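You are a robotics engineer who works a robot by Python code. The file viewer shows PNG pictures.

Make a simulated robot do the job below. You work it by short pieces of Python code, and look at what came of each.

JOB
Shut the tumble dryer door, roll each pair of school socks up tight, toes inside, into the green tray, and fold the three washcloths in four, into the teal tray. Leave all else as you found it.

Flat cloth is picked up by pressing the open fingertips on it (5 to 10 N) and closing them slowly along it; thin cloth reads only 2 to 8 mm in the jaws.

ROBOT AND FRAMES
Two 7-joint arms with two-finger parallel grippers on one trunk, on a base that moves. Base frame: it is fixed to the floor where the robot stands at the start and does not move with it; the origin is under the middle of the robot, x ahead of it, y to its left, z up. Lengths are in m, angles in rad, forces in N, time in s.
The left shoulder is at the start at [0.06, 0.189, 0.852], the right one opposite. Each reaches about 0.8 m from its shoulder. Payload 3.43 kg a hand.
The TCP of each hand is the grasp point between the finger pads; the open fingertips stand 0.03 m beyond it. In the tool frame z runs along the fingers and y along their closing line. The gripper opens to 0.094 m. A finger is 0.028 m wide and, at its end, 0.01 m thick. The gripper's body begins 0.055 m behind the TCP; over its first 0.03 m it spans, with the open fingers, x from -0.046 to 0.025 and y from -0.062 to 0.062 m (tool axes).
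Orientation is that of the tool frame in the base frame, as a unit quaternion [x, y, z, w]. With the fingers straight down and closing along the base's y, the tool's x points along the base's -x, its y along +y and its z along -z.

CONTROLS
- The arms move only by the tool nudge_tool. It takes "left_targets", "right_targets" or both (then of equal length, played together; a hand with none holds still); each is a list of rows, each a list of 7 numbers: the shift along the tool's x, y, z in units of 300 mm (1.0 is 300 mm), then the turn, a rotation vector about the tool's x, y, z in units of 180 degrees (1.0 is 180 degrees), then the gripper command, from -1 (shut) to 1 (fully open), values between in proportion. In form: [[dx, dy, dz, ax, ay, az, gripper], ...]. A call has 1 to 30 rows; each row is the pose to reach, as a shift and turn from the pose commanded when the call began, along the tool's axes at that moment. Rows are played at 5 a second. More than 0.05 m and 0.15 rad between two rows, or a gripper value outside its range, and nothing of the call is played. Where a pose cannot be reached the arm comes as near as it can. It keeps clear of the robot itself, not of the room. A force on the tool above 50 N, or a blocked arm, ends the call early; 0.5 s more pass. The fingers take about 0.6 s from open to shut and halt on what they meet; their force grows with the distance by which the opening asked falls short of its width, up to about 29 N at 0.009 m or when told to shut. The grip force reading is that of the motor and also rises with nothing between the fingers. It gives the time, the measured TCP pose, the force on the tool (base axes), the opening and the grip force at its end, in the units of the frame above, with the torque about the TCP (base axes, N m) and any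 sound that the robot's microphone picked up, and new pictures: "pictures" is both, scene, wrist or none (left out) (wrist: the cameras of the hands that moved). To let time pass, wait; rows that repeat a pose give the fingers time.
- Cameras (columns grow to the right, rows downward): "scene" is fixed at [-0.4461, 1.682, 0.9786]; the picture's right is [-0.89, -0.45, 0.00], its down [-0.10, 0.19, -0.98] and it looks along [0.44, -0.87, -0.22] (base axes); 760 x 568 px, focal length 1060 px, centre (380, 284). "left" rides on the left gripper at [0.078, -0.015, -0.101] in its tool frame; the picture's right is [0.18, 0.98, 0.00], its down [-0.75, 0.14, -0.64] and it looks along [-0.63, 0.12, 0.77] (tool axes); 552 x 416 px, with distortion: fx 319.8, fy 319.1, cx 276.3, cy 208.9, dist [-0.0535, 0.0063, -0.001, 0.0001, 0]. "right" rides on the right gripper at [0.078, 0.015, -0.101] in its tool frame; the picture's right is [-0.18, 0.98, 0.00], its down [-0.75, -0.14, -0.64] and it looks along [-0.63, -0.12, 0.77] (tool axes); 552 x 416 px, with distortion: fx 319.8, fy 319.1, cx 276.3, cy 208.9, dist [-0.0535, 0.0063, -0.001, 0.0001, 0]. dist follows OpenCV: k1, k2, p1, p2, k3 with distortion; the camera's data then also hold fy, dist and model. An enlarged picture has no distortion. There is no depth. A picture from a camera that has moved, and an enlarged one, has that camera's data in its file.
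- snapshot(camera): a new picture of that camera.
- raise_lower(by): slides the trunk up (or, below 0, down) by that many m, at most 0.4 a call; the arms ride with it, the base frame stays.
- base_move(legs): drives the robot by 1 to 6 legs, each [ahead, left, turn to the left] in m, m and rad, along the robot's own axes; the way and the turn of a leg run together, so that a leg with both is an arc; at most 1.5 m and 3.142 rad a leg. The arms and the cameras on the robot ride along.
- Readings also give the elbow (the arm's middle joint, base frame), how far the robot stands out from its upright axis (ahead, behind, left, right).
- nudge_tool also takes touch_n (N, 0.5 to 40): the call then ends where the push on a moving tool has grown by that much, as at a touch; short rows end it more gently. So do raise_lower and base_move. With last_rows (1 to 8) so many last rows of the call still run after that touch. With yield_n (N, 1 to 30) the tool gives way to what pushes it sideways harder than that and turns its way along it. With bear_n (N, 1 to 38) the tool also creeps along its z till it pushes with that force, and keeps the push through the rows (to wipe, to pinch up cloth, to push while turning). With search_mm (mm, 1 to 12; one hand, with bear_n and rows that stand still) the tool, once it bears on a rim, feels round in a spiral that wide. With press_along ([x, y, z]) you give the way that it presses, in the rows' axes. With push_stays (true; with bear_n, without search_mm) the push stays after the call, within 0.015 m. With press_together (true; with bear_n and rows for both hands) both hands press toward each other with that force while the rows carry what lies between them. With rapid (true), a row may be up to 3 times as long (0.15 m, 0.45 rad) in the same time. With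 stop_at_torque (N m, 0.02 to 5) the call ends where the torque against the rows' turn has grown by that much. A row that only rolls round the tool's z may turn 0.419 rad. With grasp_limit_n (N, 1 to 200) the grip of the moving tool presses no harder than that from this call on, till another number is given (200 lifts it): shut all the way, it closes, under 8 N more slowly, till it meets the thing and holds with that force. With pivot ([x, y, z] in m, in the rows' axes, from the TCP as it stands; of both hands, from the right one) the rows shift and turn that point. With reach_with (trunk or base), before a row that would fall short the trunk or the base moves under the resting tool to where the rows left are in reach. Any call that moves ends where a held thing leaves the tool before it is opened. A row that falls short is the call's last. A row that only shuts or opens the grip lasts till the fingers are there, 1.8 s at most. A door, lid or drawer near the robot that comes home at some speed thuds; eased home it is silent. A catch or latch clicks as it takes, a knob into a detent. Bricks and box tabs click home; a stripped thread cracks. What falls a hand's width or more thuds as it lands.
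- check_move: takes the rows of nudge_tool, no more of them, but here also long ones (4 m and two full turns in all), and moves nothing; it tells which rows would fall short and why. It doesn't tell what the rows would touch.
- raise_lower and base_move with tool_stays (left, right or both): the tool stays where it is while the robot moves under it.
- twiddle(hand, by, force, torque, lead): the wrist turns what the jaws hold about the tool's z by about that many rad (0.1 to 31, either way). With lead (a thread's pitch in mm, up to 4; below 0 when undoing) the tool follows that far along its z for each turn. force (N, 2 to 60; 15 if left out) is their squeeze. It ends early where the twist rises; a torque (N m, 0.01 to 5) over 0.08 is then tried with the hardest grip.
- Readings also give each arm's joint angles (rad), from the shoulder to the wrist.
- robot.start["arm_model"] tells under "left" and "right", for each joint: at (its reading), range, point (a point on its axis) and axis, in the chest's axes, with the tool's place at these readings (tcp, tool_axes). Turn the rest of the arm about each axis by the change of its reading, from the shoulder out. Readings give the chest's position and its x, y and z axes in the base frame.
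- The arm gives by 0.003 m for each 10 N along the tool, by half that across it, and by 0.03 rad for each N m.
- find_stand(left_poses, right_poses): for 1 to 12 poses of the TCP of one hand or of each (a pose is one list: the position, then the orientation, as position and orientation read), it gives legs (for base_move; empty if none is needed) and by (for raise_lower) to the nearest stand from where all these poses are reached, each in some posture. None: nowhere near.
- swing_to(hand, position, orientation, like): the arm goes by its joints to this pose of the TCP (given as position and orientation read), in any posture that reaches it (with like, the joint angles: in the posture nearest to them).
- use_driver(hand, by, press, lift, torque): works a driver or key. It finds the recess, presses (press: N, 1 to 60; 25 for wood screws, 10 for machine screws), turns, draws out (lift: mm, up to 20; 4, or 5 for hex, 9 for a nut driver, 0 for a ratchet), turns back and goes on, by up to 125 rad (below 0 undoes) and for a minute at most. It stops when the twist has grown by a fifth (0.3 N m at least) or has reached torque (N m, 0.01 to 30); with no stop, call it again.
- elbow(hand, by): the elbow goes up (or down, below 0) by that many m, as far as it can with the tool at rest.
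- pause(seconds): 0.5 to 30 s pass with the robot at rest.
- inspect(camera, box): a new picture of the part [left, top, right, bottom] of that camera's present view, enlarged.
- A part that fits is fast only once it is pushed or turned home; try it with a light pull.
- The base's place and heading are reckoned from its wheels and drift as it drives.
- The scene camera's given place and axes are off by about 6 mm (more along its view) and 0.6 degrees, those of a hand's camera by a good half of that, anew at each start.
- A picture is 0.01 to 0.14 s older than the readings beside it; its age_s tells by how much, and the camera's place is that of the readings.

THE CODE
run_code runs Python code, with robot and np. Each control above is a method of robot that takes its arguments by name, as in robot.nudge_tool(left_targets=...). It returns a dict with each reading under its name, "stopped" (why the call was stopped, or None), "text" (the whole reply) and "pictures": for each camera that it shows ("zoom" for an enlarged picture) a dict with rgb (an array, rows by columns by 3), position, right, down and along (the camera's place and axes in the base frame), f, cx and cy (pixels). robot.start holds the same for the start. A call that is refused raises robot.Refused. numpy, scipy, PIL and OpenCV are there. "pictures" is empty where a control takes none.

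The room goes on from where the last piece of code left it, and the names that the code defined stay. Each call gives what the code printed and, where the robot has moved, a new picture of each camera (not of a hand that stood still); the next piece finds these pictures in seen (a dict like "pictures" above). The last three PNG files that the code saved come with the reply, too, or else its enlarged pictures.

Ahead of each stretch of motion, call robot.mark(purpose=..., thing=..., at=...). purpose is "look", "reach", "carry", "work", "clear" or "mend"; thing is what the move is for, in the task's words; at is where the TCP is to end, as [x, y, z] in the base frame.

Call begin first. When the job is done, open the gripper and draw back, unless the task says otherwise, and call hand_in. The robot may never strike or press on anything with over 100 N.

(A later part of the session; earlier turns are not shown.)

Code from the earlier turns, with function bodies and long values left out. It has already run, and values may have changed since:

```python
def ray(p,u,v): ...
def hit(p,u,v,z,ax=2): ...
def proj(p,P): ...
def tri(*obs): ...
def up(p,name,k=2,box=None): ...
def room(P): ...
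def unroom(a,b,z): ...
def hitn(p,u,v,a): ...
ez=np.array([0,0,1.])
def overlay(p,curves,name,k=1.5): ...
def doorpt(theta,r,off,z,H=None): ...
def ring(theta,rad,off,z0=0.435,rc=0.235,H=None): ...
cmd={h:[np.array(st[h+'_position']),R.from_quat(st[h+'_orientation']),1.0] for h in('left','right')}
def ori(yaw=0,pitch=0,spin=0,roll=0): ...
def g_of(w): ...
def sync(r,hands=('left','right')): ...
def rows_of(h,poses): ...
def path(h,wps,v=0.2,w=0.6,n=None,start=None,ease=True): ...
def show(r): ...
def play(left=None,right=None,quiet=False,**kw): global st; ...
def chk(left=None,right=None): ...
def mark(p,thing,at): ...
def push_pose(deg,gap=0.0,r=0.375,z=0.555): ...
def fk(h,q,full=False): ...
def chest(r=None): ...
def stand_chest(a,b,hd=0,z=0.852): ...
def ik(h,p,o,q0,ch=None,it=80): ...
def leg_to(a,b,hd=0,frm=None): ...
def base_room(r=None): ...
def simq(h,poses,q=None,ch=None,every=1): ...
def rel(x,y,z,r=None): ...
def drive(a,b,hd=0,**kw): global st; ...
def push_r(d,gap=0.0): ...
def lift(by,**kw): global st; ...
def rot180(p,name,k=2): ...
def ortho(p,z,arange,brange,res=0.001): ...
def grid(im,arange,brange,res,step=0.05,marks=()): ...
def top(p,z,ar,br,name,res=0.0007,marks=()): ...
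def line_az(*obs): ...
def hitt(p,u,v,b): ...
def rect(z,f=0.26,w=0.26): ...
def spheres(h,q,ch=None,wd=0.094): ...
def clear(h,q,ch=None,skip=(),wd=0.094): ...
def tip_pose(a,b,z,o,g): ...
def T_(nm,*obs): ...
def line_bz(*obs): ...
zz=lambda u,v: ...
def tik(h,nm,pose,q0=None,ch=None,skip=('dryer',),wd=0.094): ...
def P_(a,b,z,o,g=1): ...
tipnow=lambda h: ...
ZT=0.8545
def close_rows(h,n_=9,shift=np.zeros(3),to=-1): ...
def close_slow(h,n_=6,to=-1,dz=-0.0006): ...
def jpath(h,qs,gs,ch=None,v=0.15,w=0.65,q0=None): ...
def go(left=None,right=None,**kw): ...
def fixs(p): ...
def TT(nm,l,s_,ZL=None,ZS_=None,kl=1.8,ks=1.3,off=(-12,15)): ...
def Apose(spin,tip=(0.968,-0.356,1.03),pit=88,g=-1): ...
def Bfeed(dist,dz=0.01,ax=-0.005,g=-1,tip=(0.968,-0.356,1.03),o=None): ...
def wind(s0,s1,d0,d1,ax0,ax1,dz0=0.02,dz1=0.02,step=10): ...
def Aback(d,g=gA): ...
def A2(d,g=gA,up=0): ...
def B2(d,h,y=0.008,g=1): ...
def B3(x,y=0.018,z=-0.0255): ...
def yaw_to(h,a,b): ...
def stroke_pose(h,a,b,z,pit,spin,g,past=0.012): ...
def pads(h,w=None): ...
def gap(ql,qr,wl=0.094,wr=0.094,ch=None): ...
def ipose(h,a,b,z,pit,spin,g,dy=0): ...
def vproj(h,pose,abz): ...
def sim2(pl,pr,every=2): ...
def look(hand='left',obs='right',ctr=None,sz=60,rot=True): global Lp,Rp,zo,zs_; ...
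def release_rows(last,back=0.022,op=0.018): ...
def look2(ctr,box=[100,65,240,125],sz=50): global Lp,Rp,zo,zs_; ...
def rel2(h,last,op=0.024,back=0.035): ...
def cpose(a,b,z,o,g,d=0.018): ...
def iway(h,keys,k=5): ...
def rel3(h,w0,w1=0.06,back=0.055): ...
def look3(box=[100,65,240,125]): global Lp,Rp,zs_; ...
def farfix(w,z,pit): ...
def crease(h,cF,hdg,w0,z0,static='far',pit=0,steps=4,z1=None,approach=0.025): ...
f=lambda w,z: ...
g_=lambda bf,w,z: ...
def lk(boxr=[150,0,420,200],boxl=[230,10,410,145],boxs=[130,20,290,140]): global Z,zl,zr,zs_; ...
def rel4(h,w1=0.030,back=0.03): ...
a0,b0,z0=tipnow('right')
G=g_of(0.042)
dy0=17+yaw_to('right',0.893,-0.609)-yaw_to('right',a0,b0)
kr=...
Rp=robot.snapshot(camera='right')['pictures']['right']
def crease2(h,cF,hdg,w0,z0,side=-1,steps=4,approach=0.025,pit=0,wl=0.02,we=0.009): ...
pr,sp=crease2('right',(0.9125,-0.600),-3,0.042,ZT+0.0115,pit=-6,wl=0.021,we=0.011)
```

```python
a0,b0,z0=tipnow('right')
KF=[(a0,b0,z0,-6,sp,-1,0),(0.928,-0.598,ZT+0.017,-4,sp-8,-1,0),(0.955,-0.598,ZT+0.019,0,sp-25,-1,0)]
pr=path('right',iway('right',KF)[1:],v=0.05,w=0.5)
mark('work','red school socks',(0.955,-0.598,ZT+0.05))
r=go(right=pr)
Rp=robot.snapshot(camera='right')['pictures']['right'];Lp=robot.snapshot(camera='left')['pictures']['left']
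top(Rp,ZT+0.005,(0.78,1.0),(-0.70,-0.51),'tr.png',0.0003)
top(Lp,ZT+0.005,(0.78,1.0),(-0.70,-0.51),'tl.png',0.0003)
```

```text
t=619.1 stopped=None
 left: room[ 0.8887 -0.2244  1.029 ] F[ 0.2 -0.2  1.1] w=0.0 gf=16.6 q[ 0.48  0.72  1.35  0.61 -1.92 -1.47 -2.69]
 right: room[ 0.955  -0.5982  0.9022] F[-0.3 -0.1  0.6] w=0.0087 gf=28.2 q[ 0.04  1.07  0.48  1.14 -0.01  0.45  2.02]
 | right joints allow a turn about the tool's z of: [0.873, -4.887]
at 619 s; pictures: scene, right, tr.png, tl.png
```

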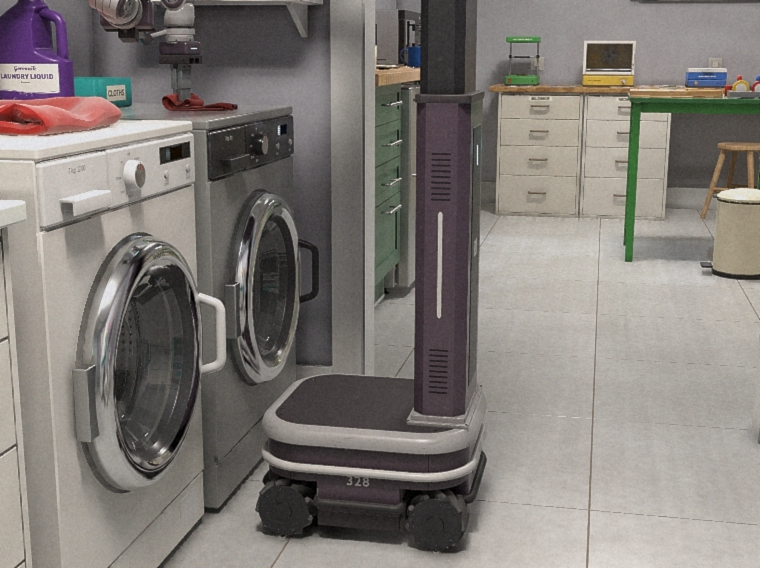

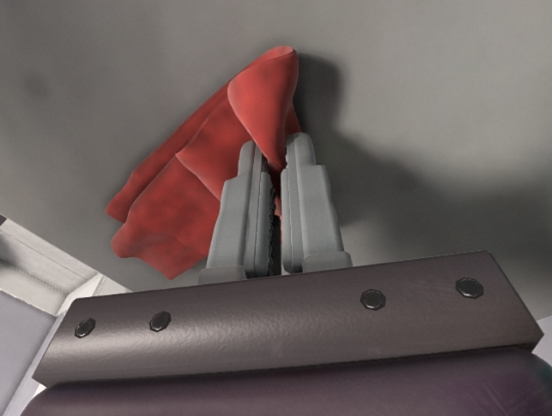

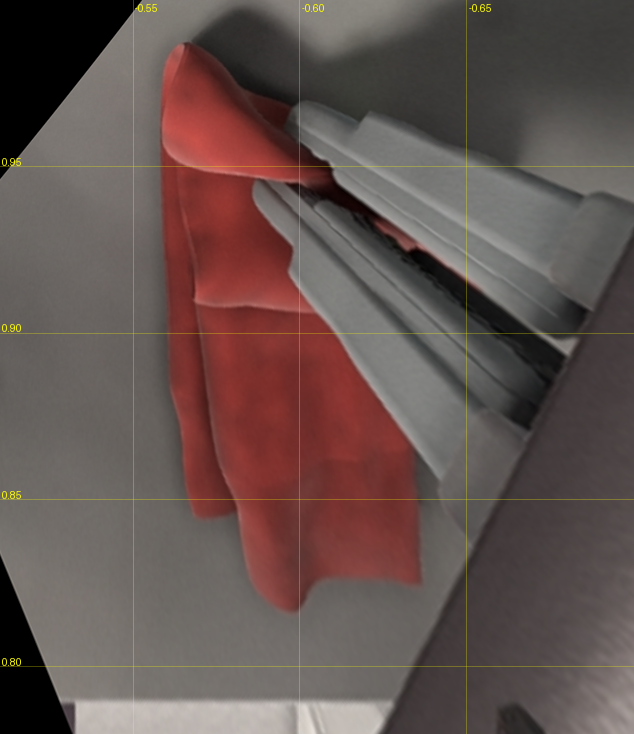

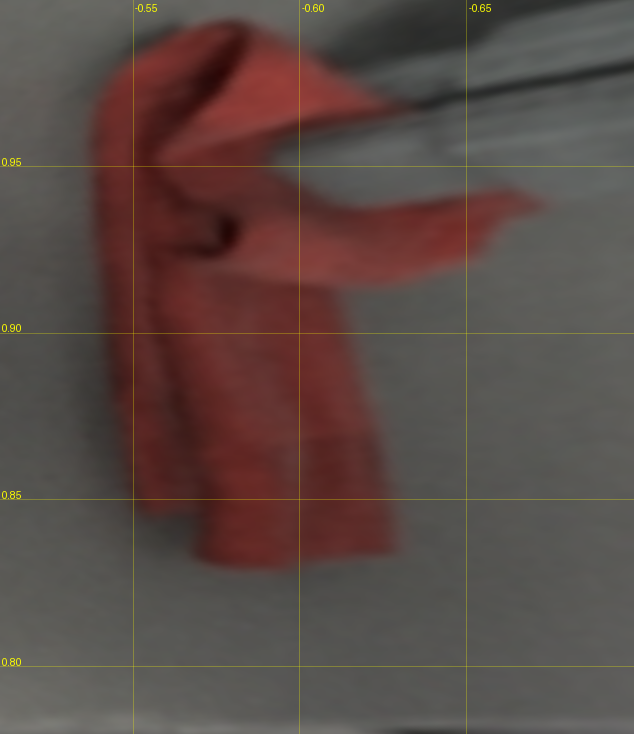

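```python
KF=[(0.955,-0.598,ZT+0.019,0,sp-25,-1,0),(0.944,-0.598,ZT+0.035,19,-106,-1,0),(0.917,-0.599,ZT+0.049,43,-92,-1,3),(0.892,-0.600,ZT+0.044,55,-88,-1,12)]
pr=path('right',iway('right',KF)[1:],v=0.06,w=0.5)
sim2([tuple(cmd['left'])]*len(pr),pr,4)
mark('work','red school socks',(0.85,-0.608,ZT+0.045))
r=go(right=pr)
lk(boxr=[130,0,400,200],boxl=[220,20,380,140],boxs=[165,70,245,125])
```

```text
0 [ 0.47  0.73  1.34  0.6  -1.92 -1.47 -2.69] 0.0 [0.04 1.02 0.53 1.19 0.   0.35 1.99] 0.0 (0.258, 'up1', 'up1') {} {}
4 [ 0.47  0.73  1.34  0.6  -1.92 -1.47 -2.69] 0.0 [ 0.04  0.82  0.73  1.42 -0.01 -0.16  1.86] 0.0 (0.258, 'up1', 'up1') {} {}
8 [ 0.47  0.73  1.34  0.6  -1.92 -1.47 -2.69] 0.0 [ 0.06  0.73  0.97  1.55 -0.06 -0.79  1.63] 0.0 (0.238, 'fing', 'cam') {} {}
12 [ 0.47  0.73  1.34  0.6  -1.92 -1.47 -2.69] 0.0 [ 0.2   0.82  1.13  1.49 -0.27 -1.21  1.45] 0.0 (0.257, 'fing', 'cam') {} {}
13 [ 0.47  0.73  1.34  0.6  -1.92 -1.47 -2.69] 0.0 [ 0.25  0.85  1.14  1.46 -0.36 -1.25  1.4 ] 0.0 (0.258, 'up1', 'up1') {} {}
t=622.8 stopped=None
 left: room[ 0.8887 -0.2244  1.029 ] F[ 0.4 -0.2  1.1] w=0.0 gf=16.8 q[ 0.48  0.72  1.35  0.61 -1.91 -1.47 -2.69]
 right: room[ 0.8679 -0.6039  0.9149] F[-1.8  0.1 -0.6] w=0.0078 gf=25.6 q[ 0.25  0.85  1.14  1.46 -0.36 -1.24  1.4 ]
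 | right joints allow a turn about the tool's z of: [1.571, -4.363]
at 625 s; pictures: scene, right, zr.png, zl.png, z.png
```

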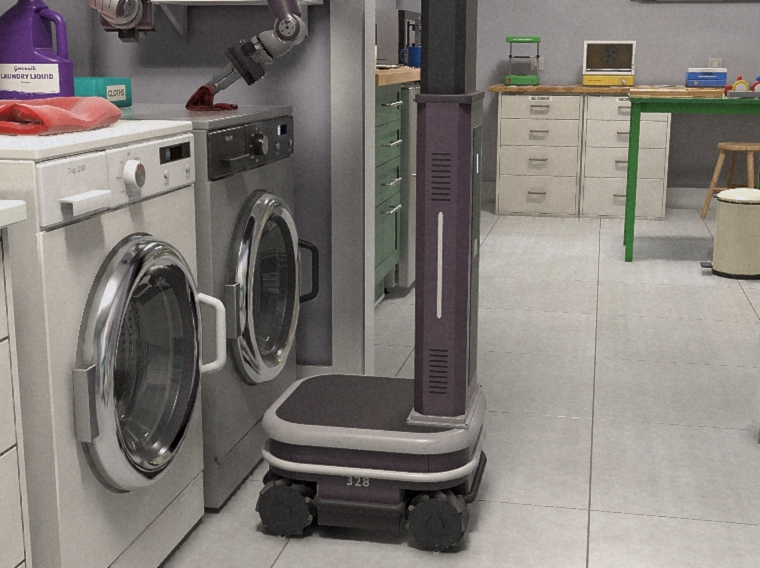

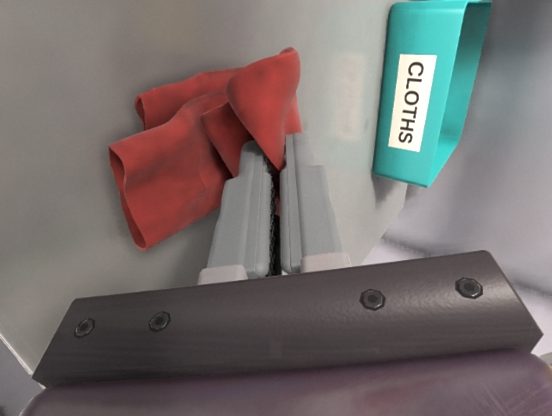

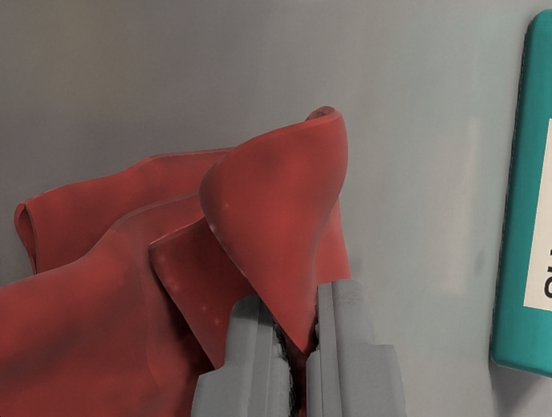

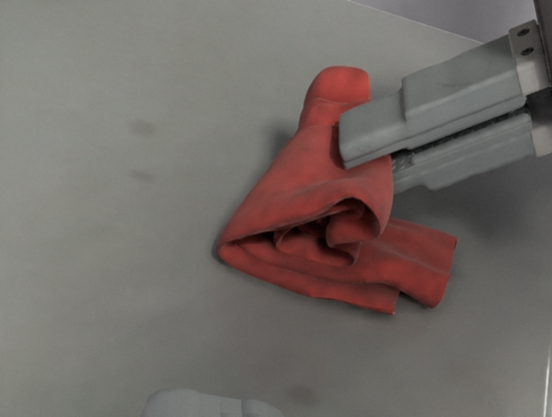

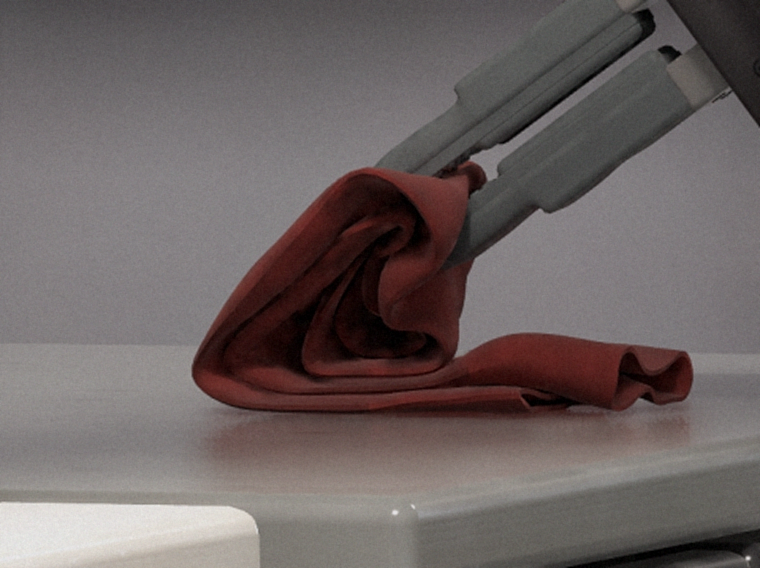

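```python
Rp=robot.snapshot(camera='right')['pictures']['right'];Lp=robot.snapshot(camera='left')['pictures']['left']
top(Rp,ZT+0.005,(0.78,1.0),(-0.70,-0.51),'tr.png',0.0003)
top(Lp,ZT+0.005,(0.78,1.0),(-0.70,-0.51),'tl.png',0.0003);print(tipnow('right'))
```

```text
[ 0.892  -0.5998  0.8975]
at 625 s; pictures: tr.png, tl.png
```

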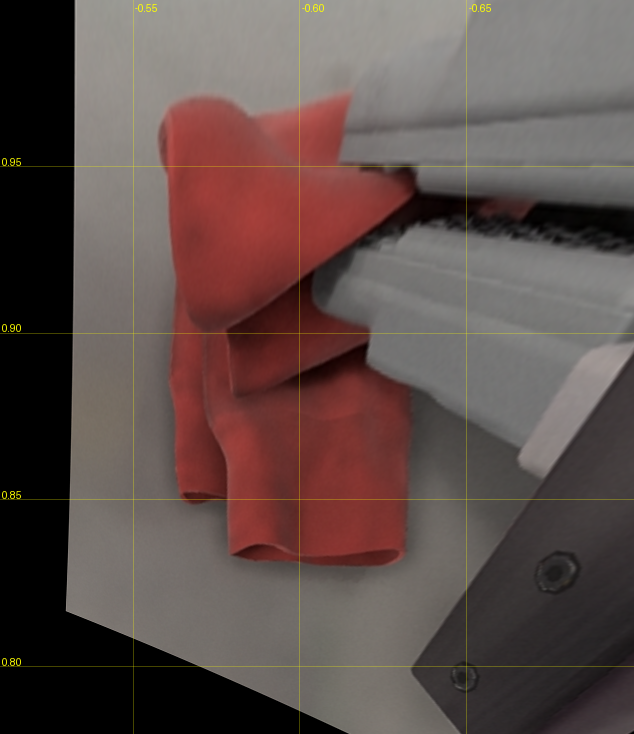

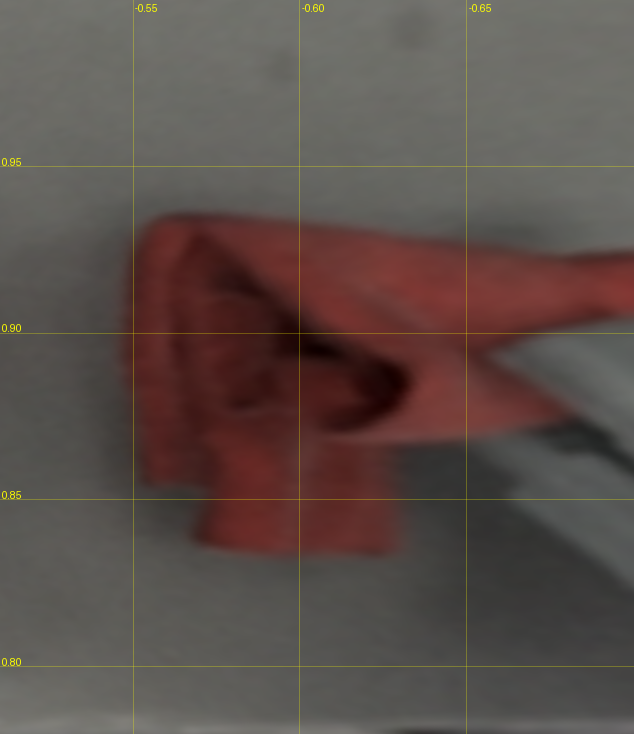

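```python
KF=[(0.892,-0.600,ZT+0.044,55,-88,-1,12),(0.875,-0.598,ZT+0.039,59,-88,-1,13),(0.864,-0.597,ZT+0.029,60,-88,-1,14)]
pr=path('right',iway('right',KF)[1:],v=0.04,w=0.4)
sim2([tuple(cmd['left'])]*len(pr),pr,4)
r=go(right=pr)
lk(boxr=[130,0,400,200],boxl=[220,20,380,140],boxs=[170,70,250,125])
```

```text
0 [ 0.47  0.74  1.34  0.6  -1.92 -1.47 -2.69] 0.0 [ 0.26  0.87  1.16  1.45 -0.37 -1.28  1.39] 0.0 (0.258, 'up1', 'up1') {} {}
4 [ 0.47  0.74  1.34  0.6  -1.92 -1.47 -2.69] 0.0 [ 0.34  0.96  1.21  1.38 -0.47 -1.4   1.33] 0.0 (0.258, 'up1', 'up1') {} {'shelf': (0.046, 'fore')}
5 [ 0.47  0.74  1.34  0.6  -1.92 -1.47 -2.69] 0.0 [ 0.35  0.98  1.21  1.36 -0.48 -1.4   1.32] 0.0 (0.258, 'up1', 'up1') {} {'shelf': (0.044, 'fore')}
t=627.1 stopped=None
 left: room[ 0.8887 -0.2248  1.0291] F[ 0.5 -0.1  1.1] w=0.0 gf=15.8 q[ 0.48  0.72  1.35  0.61 -1.91 -1.47 -2.69]
 right: room[ 0.8376 -0.6025  0.8973] F[-2.3 -0.4 -0.6] w=0.0078 gf=25.5 q[ 0.35  0.98  1.21  1.37 -0.47 -1.41  1.32]
 | right joints allow a turn about the tool's z of: [1.745, -4.363]
at 627 s; pictures: scene, right, zr.png, zl.png, z.png
```

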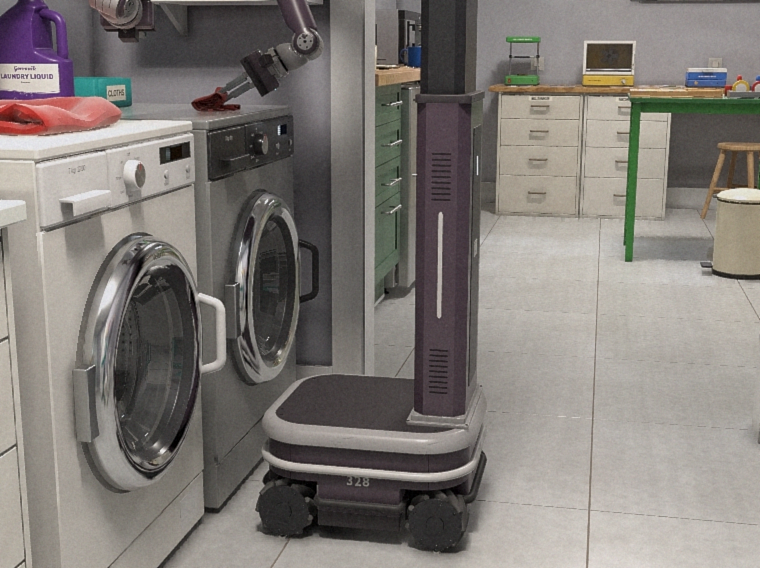

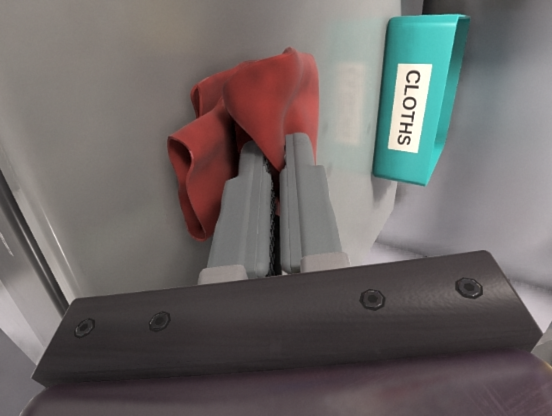

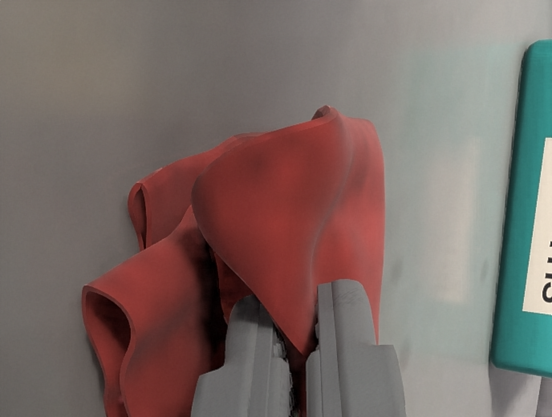

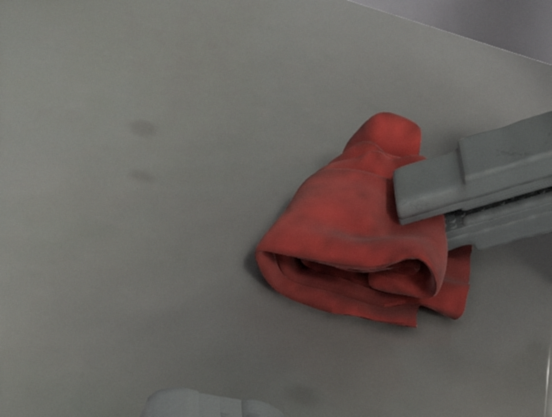

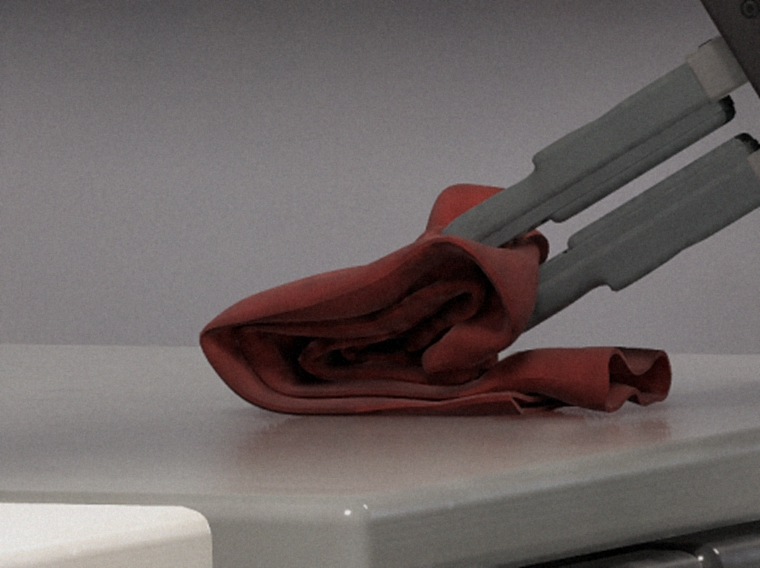

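```python
pr=rel4('right',w1=0.034,back=0.027)
sim2([tuple(cmd['left'])]*len(pr),pr,5)
mark('clear','red school socks',(0.815,-0.607,0.935))
r=go(right=pr)
lk(boxr=[130,0,400,200],boxl=[220,20,380,140],boxs=[170,70,250,125])
```

```text
0 [ 0.47  0.74  1.34  0.6  -1.92 -1.47 -2.68] 0.0 [ 0.34  0.96  1.21  1.38 -0.47 -1.4   1.33] 0.0 (0.258, 'up1', 'up1') {} {'shelf': (0.045, 'fore')}
5 [ 0.47  0.74  1.34  0.6  -1.92 -1.47 -2.68] 0.0 [ 0.36  0.93  1.22  1.41 -0.49 -1.41  1.31] 0.0 (0.258, 'up1', 'up1') {} {'shelf': (0.042, 'fore')}
10 [ 0.47  0.74  1.34  0.6  -1.92 -1.47 -2.68] 0.0 [ 0.42  0.82  1.26  1.53 -0.54 -1.44  1.26] 0.0 (0.258, 'up1', 'up1') {} {'shelf': (0.034, 'fore')}
t=629.6 stopped=None
 left: room[ 0.8886 -0.2247  1.0291] F[ 0.3 -0.1  1.1] w=0.0 gf=16.8 q[ 0.48  0.72  1.35  0.61 -1.91 -1.47 -2.69]
 right: room[ 0.8149 -0.6068  0.9341] F[-2.2 -0.4 -0.7] w=0.0339 gf=0.0 q[ 0.43  0.82  1.26  1.53 -0.54 -1.44  1.26]
 | right joints allow a turn about the tool's z of: [1.745, -4.363]
at 630 s; pictures: scene, right, zr.png, zl.png, z.png
```

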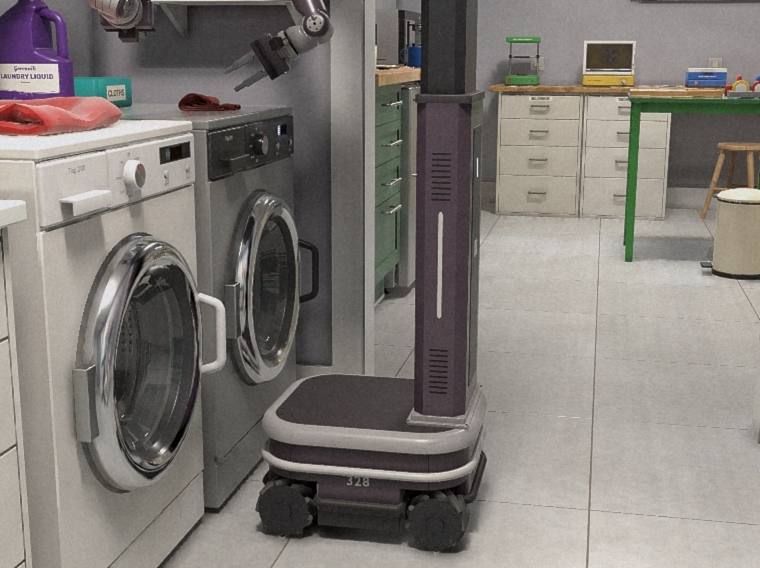

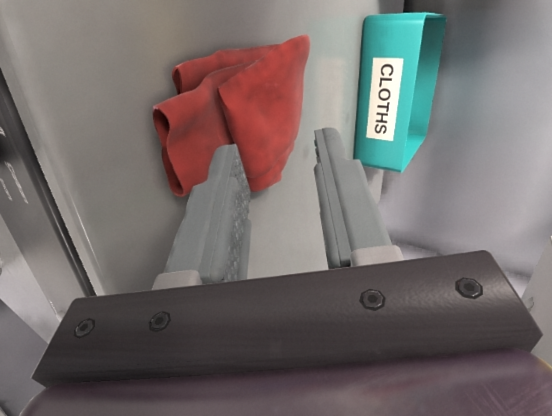

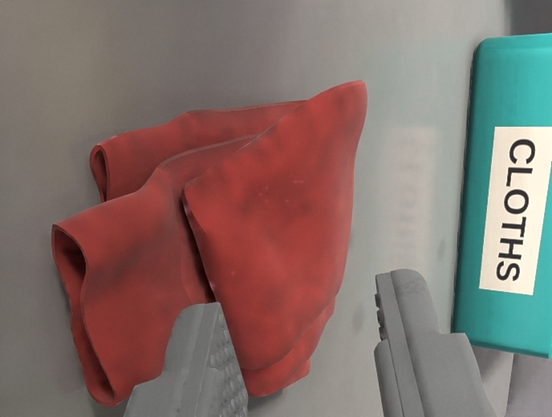

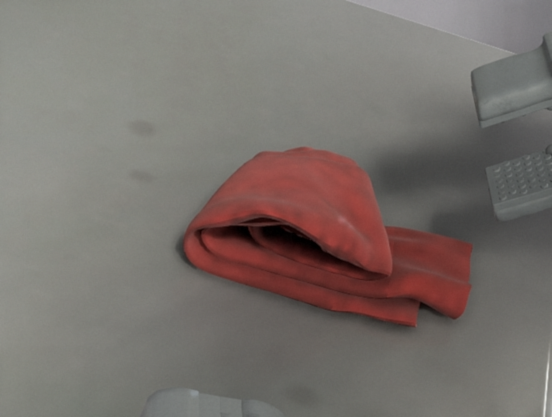

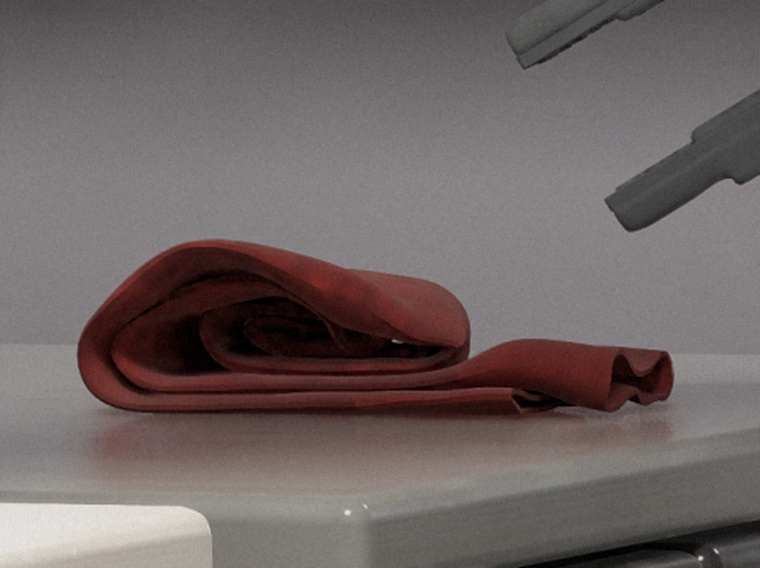

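```python
a0,b0,z0=tipnow('right');G=g_of(0.088)
dy0=14+yaw_to('right',0.864,-0.597)-yaw_to('right',a0,b0)
kr=[(a0,b0,z0,60,-88,cmd['right'][2],dy0),(0.868,-0.603,0.942,40,-90,g_of(0.055),0),(0.895,-0.604,0.945,15,-90,g_of(0.08),0),(0.91,-0.605,0.935,0,-90,G,0)]
pr=path('right',iway('right',kr)[1:],v=0.1,w=0.6)
mark('reach','red school socks',(0.91,-0.605,0.895))
r=go(right=pr)
Rp=robot.snapshot(camera='right')['pictures']['right'];Lp=robot.snapshot(camera='left')['pictures']['left']
top(Rp,ZT+0.017,(0.78,1.0),(-0.70,-0.51),'tr.png',0.0003)
```

```text
t=632.6 stopped=None
 left: room[ 0.8885 -0.2245  1.0291] F[ 0.4 -0.1  1.1] w=0.0 gf=15.9 q[ 0.48  0.72  1.35  0.61 -1.91 -1.47 -2.69]
 right: room[ 0.9095 -0.6056  0.9637] F[-0.2 -0.3  0.9] w=0.0867 gf=0.1 q[ 0.06  0.8   0.51  1.48 -0.    0.35  1.58]
 | right joints allow a turn about the tool's z of: [1.396, -4.538]
at 633 s; pictures: scene, right, tr.png
```

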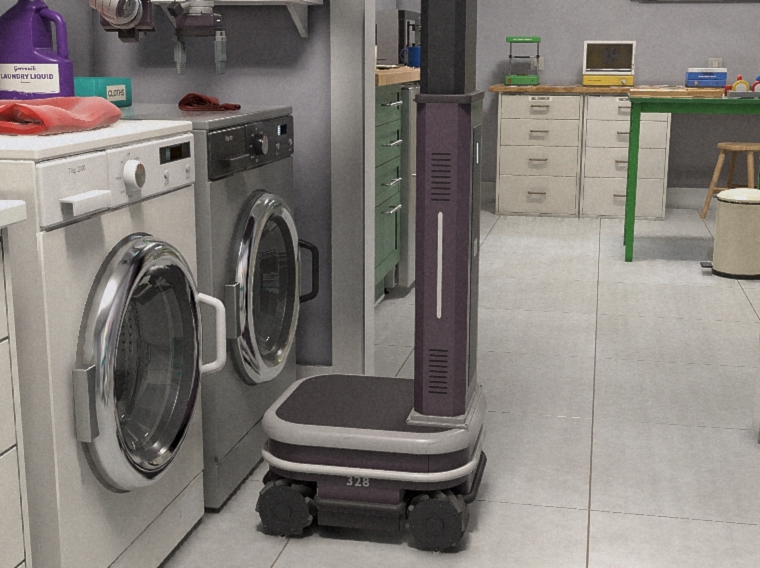

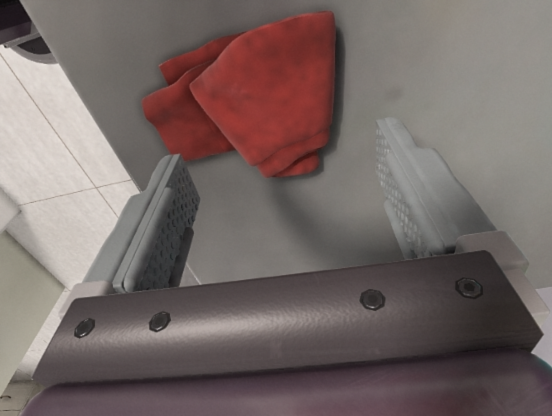

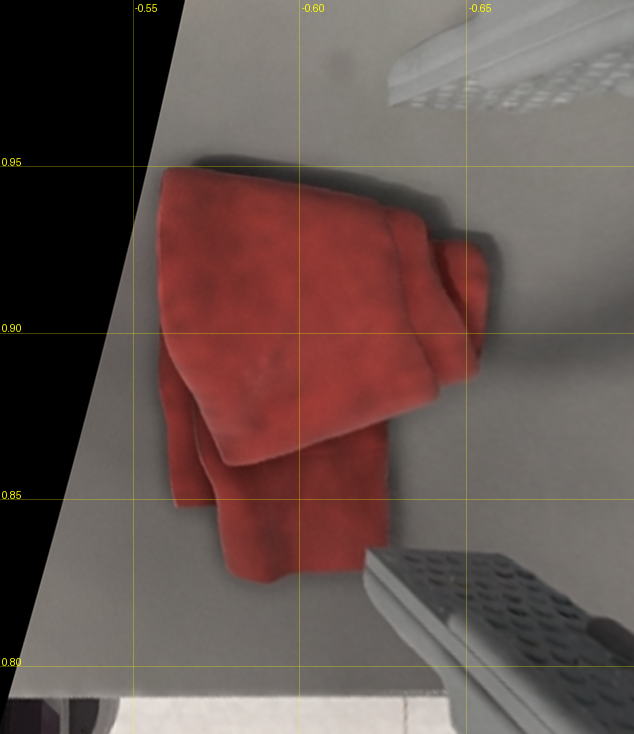

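```python
cR=(0.905,-0.602);sp=-90+2-yaw_to('right',*cR);zt=ZT+0.011
f_=lambda z,w:ipose('right',*cR,z,-3,sp,g_of(w) if w>0 else -1)
pr=path('right',[f_(ZT+0.045,0.092),f_(zt,0.092)],v=0.08)
pr+=[f_(zt,w) for w in (0.08,0.068,0.056,0.044,0.034,0.026)]
mark('reach','red school socks',(0.905,-0.602,0.895))
r=go(right=pr)
lk(boxr=[100,0,450,260],boxl=[220,20,380,140],boxs=[170,70,250,125])
```

```text
t=636.9 stopped=None
 left: room[ 0.8887 -0.2244  1.029 ] F[ 0.3 -0.4  1. ] w=0.0 gf=16.4 q[ 0.48  0.72  1.35  0.61 -1.91 -1.47 -2.69]
 right: room[ 0.9063 -0.6018  0.8948] F[-0.4 -0.1  1.6] w=0.0246 gf=1.0 q[ 0.05  1.03  0.5   1.31 -0.01  0.36  1.5 ]
 | right joints allow a turn about the tool's z of: [1.396, -4.363]
at 637 s; pictures: scene, right, zr.png, zl.png, z.png
```

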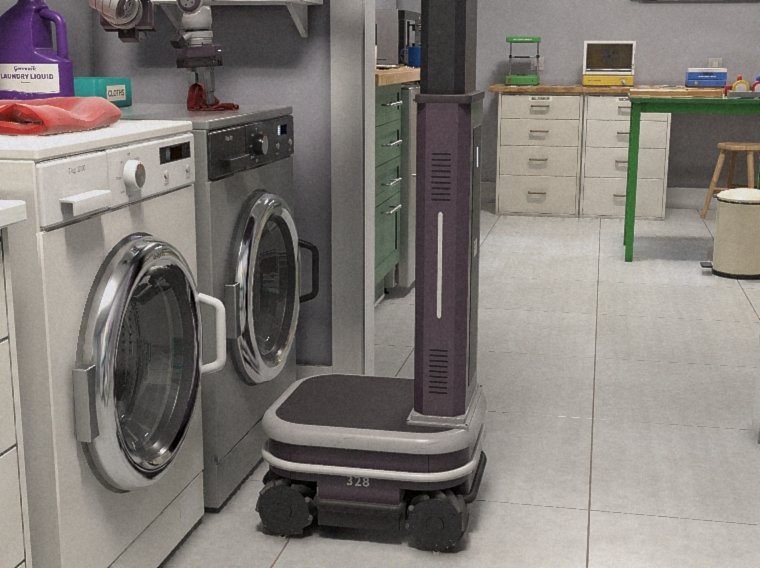

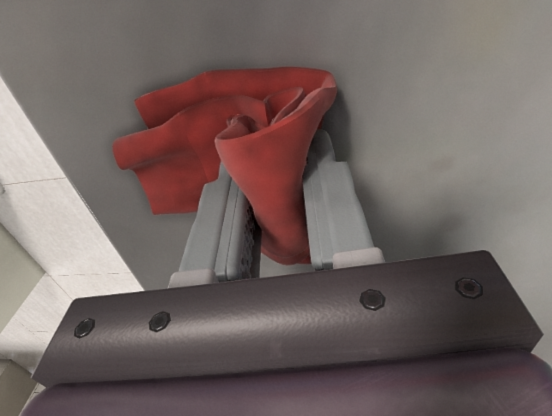

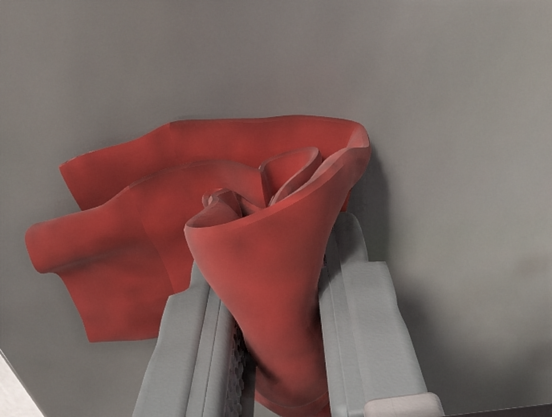

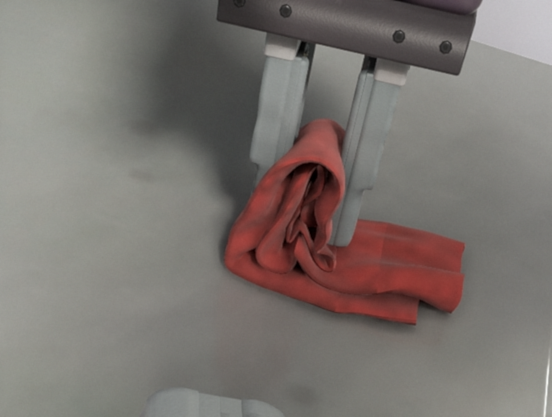

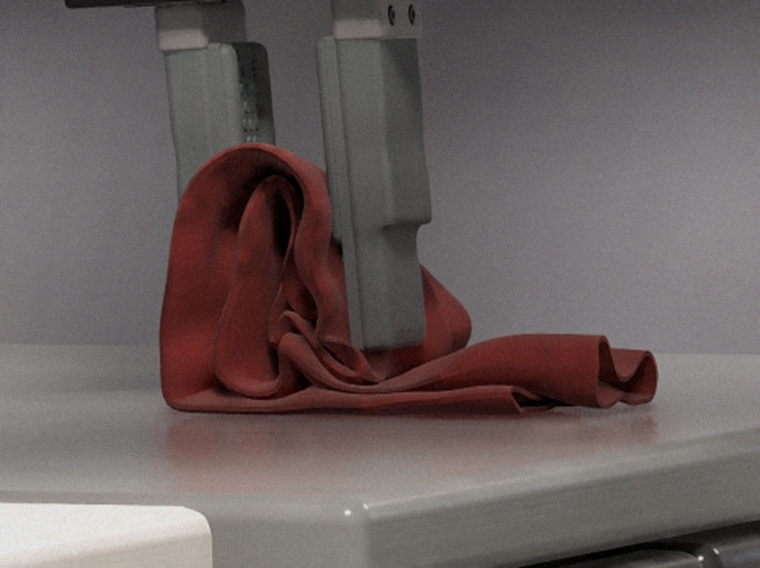

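```python
r=play(right=[f_(zt+0.001,0.018),f_(zt+0.001,0.018)])
lk(boxr=[100,0,450,260],boxl=[220,20,380,140],boxs=[170,70,250,125])
```

```text
t=637.6 stopped=None
 left: room[ 0.8887 -0.2244  1.029 ] F[ 0.3 -0.3  1. ] w=0.0 gf=16.8 q[ 0.48  0.72  1.35  0.61 -1.91 -1.47 -2.69]
 right: room[ 0.9065 -0.6026  0.8958] F[-0.6  0.   1.3] w=0.0189 gf=3.6 q[ 0.05  1.02  0.5   1.32 -0.01  0.35  1.5 ]
 | right joints allow a turn about the tool's z of: [1.396, -4.363]
at 638 s; pictures: scene, right, zr.png, zl.png, z.png
```

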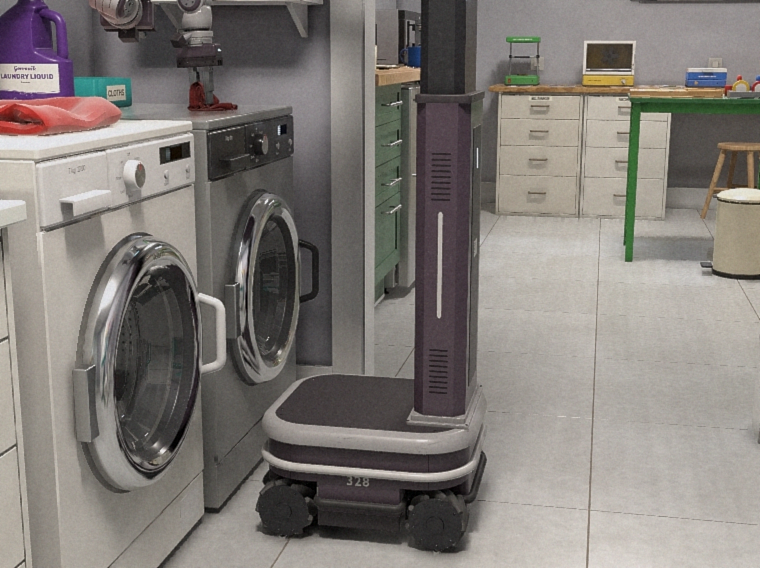

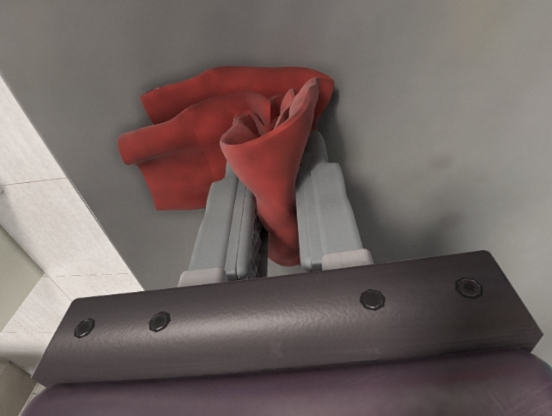

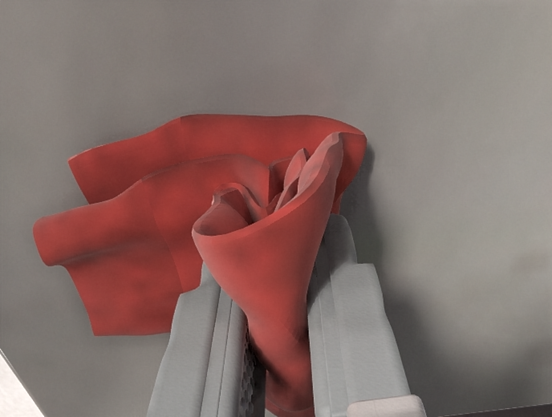

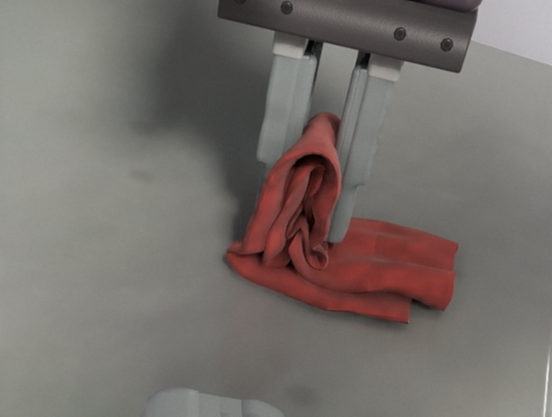

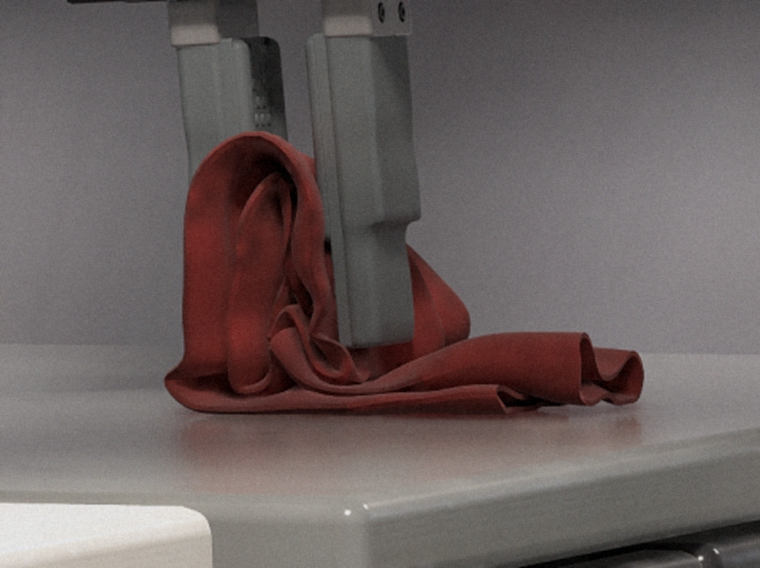

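```python
a0,b0,z0=tipnow('right');G=g_of(0.018)
def dyf(a,b,hd): return hd-yaw_to('right',a,b)
KC=[(a0,b0,z0,-3,sp,G,0),(0.912,-0.60,0.95,8,-89,G,0),(0.93,-0.60,1.08,36,-90,G,0),(0.94,-0.63,1.225,54,-90,G,0),(0.93,-0.72,1.285,57,-90,G,dyf(0.93,-0.72,-35)),(0.90,-0.83,1.265,57,-90,G,dyf(0.90,-0.83,-75)),(0.89,-0.87,1.215,57,-90,G,dyf(0.89,-0.87,-88)),(0.89,-0.925,1.16,57,-90,G,dyf(0.89,-0.925,-90))]
WC=iway('right',KC)
pr=path('right',WC[1:],v=0.14,w=0.55);print(len(pr))
sim2([tuple(cmd['left'])]*len(pr),pr,2)
```

```text
34
0 [ 0.47  0.73  1.34  0.6  -1.92 -1.47 -2.69] 0.0 [0.05 0.95 0.52 1.37 0.   0.33 1.51] 0.0 (0.253, 'fing', 'cam') {} {}
2 [ 0.47  0.73  1.34  0.6  -1.92 -1.47 -2.69] 0.0 [0.05 0.81 0.56 1.49 0.   0.23 1.53] 0.0 (0.251, 'fing', 'cam') {} {}
4 [ 0.47  0.73  1.34  0.6  -1.92 -1.47 -2.69] 0.0 [0.04 0.65 0.59 1.61 0.01 0.12 1.55] 0.0 (0.254, 'fing', 'cam') {} {}
6 [ 0.47  0.73  1.34  0.6  -1.92 -1.47 -2.69] 0.0 [ 0.04  0.48  0.64  1.75 -0.01 -0.05  1.57] 0.0 (0.258, 'up1', 'up1') {} {}
8 [ 0.47  0.73  1.34  0.6  -1.92 -1.47 -2.69] 0.0 [ 0.04  0.32  0.68  1.88 -0.01 -0.24  1.57] 0.0 (0.258, 'up1', 'up1') {} {}
10 [ 0.47  0.73  1.34  0.6  -1.92 -1.47 -2.69] 0.0 [ 0.04  0.15  0.7   2.   -0.   -0.38  1.57] 0.0 (0.258, 'up1', 'up1') {} {}
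12 [ 0.47  0.73  1.34  0.6  -1.92 -1.47 -2.69] 0.0 [ 0.06 -0.    0.67  2.09 -0.01 -0.44  1.57] 0.0 (0.258, 'up1', 'up1') {} {}
14 [ 0.47  0.73  1.34  0.6  -1.92 -1.47 -2.69] 0.0 [ 0.1  -0.14  0.62  2.15 -0.01 -0.42  1.58] 0.0 (0.258, 'up1', 'up1') {} {}
16 [ 0.47  0.73  1.34  0.6  -1.92 -1.47 -2.69] 0.0 [ 0.12 -0.19  0.51  2.18  0.41 -0.35  1.28] 0.0 (0.258, 'up1', 'up1') {} {}
18 [ 0.47  0.73  1.34  0.6  -1.92 -1.47 -2.69] 0.0 [ 0.1  -0.09  0.32  2.23  0.96 -0.44  0.9 ] 0.0 (0.258, 'up1', 'up1') {} {}
20 [ 0.47  0.73  1.34  0.6  -1.92 -1.47 -2.69] 0.0 [ 0.1   0.02  0.23  2.2   1.28 -0.58  0.76] 0.0 (0.258, 'up1', 'up1') {} {}
22 [ 0.47  0.73  1.34  0.6  -1.92 -1.47 -2.69] 0.0 [ 0.11  0.11  0.2   2.13  1.48 -0.71  0.71] 0.0 (0.258, 'up1', 'up1') {} {}
24 [ 0.47  0.73  1.34  0.6  -1.92 -1.47 -2.69] 0.0 [ 0.14  0.21  0.18  2.05  1.62 -0.82  0.69] 0.0 (0.258, 'up1', 'up1') {} {}
26 [ 0.47  0.73  1.34  0.6  -1.92 -1.47 -2.69] 0.0 [ 0.18  0.32  0.17  1.95  1.72 -0.91  0.7 ] 0.0 (0.258, 'up1', 'up1') {} {'shelf': (0.037, 'fing')}
28 [ 0.47  0.73  1.34  0.6  -1.92 -1.47 -2.69] 0.0 [ 0.22  0.44  0.19  1.86  1.75 -0.96  0.78] 0.0 (0.258, 'up1', 'up1') {} {'shelf': (0.003, 'fing')}
30 [ 0.47  0.73  1.34  0.6  -1.92 -1.47 -2.69] 0.0 [ 0.28  0.52  0.21  1.8   1.71 -0.95  0.83] 0.0 (0.258, 'up1', 'up1') {} {'shelf': (-0.014, 'fing'), 'wall': (0.03, 'fing')}
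32 [ 0.47  0.73  1.34  0.6  -1.92 -1.47 -2.69] 0.0 [ 0.34  0.6   0.23  1.75  1.66 -0.92  0.87] 0.0 (0.258, 'up1', 'up1') {} {'shelf': (-0.014, 'fing'), 'wall': (0.005, 'fing')}
33 [ 0.47  0.73  1.34  0.6  -1.92 -1.47 -2.69] 0.0 [ 0.37  0.63  0.24  1.73  1.61 -0.9   0.89] 0.0 (0.258, 'up1', 'up1') {} {'shelf': (-0.017, 'body'), 'wall': (-0.007, 'fing')}
at 638 s; pictures: none, as the robot has not moved
```

```python
pr=path('right',WC[1:9],v=0.10,w=0.5)
mark('carry','red school socks',(0.89,-0.90,1.175))
r=go(right=pr);print(tipnow('right'))
lk(boxr=[100,0,450,260],boxl=[200,0,400,150],boxs=[140,0,270,100])
```

```text
t=639.9 stopped=None
 left: room[ 0.8886 -0.2244  1.0291] F[ 0.2 -0.3  1.1] w=0.0 gf=16.6 q[ 0.48  0.72  1.35  0.61 -1.91 -1.47 -2.69]
 right: room[ 0.9104 -0.5995  1.0501] F[-0.9 -0.2 -0.6] w=0.0186 gf=2.7 q[ 0.04  0.38  0.67  1.83  0.01 -0.17  1.56]
 | right joints allow a turn about the tool's z of: [1.396, -4.538]
[ 0.9227 -0.6     1.0227]
at 641 s; pictures: scene, right, zr.png, zl.png, z.png
```

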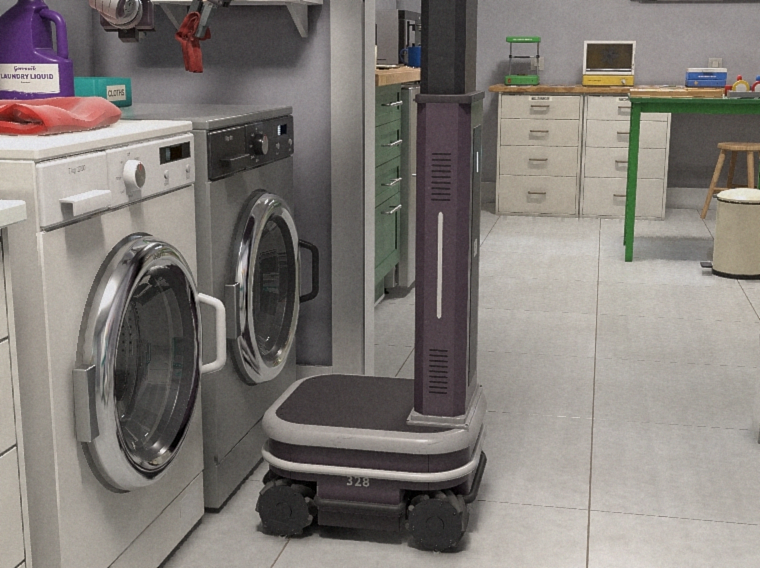

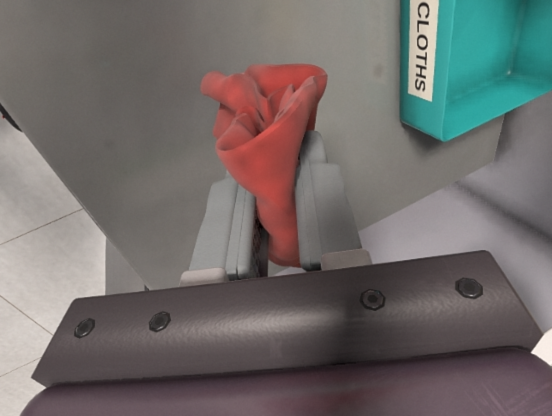

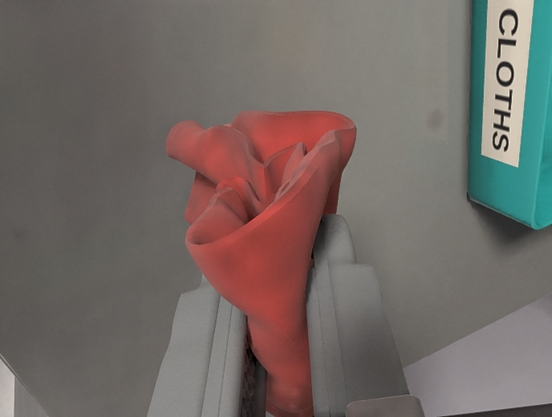

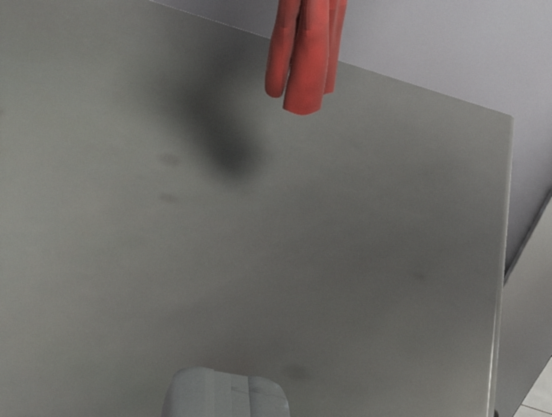

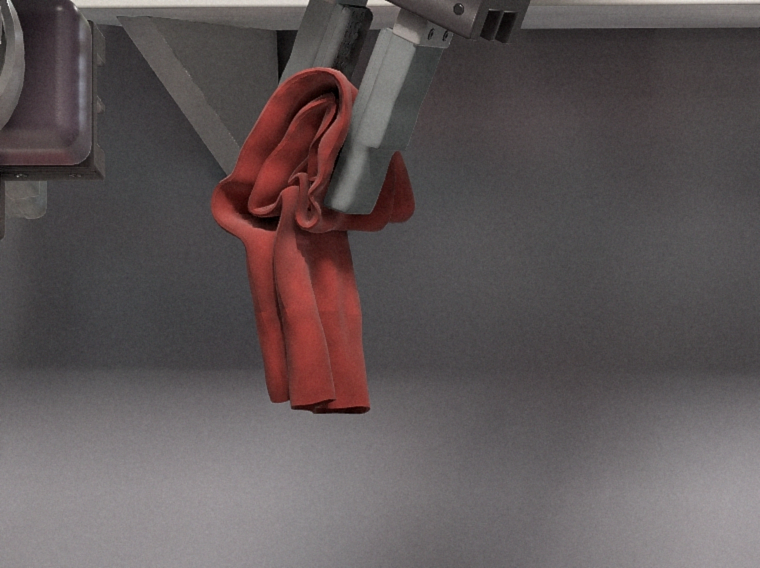

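```python
G=g_of(0.015)
WC=[(p_,o_,G) for p_,o_,_ in WC]
pr=path('right',WC[9:26],v=0.14,w=0.5)
pr=[(p_,o_,G) for p_,o_,_ in pr]
r=go(right=pr);print(tipnow('right'))
Rp=robot.snapshot(camera='right')['pictures']['right']
up(Rp,'r.png',2)
top(Rp,1.128,(0.70,1.18),(-1.02,-0.74),'tr.png',0.0006)
```

```text
t=646.4 stopped=None
 left: room[ 0.8886 -0.2247  1.0291] F[ 0.3 -0.1  1.2] w=0.0 gf=16.5 q[ 0.48  0.72  1.35  0.61 -1.91 -1.47 -2.69]
 right: room[ 0.8945 -0.8051  1.2805] F[-0.6 -1.2  0.6] w=0.0159 gf=4.5 q[ 0.16  0.27  0.17  1.99  1.7  -0.88  0.68]
 | right joints allow a turn about the tool's z of: [2.443, -3.665]
[ 0.9009 -0.8295  1.2642]
at 647 s; pictures: scene, right, r.png, tr.png
```

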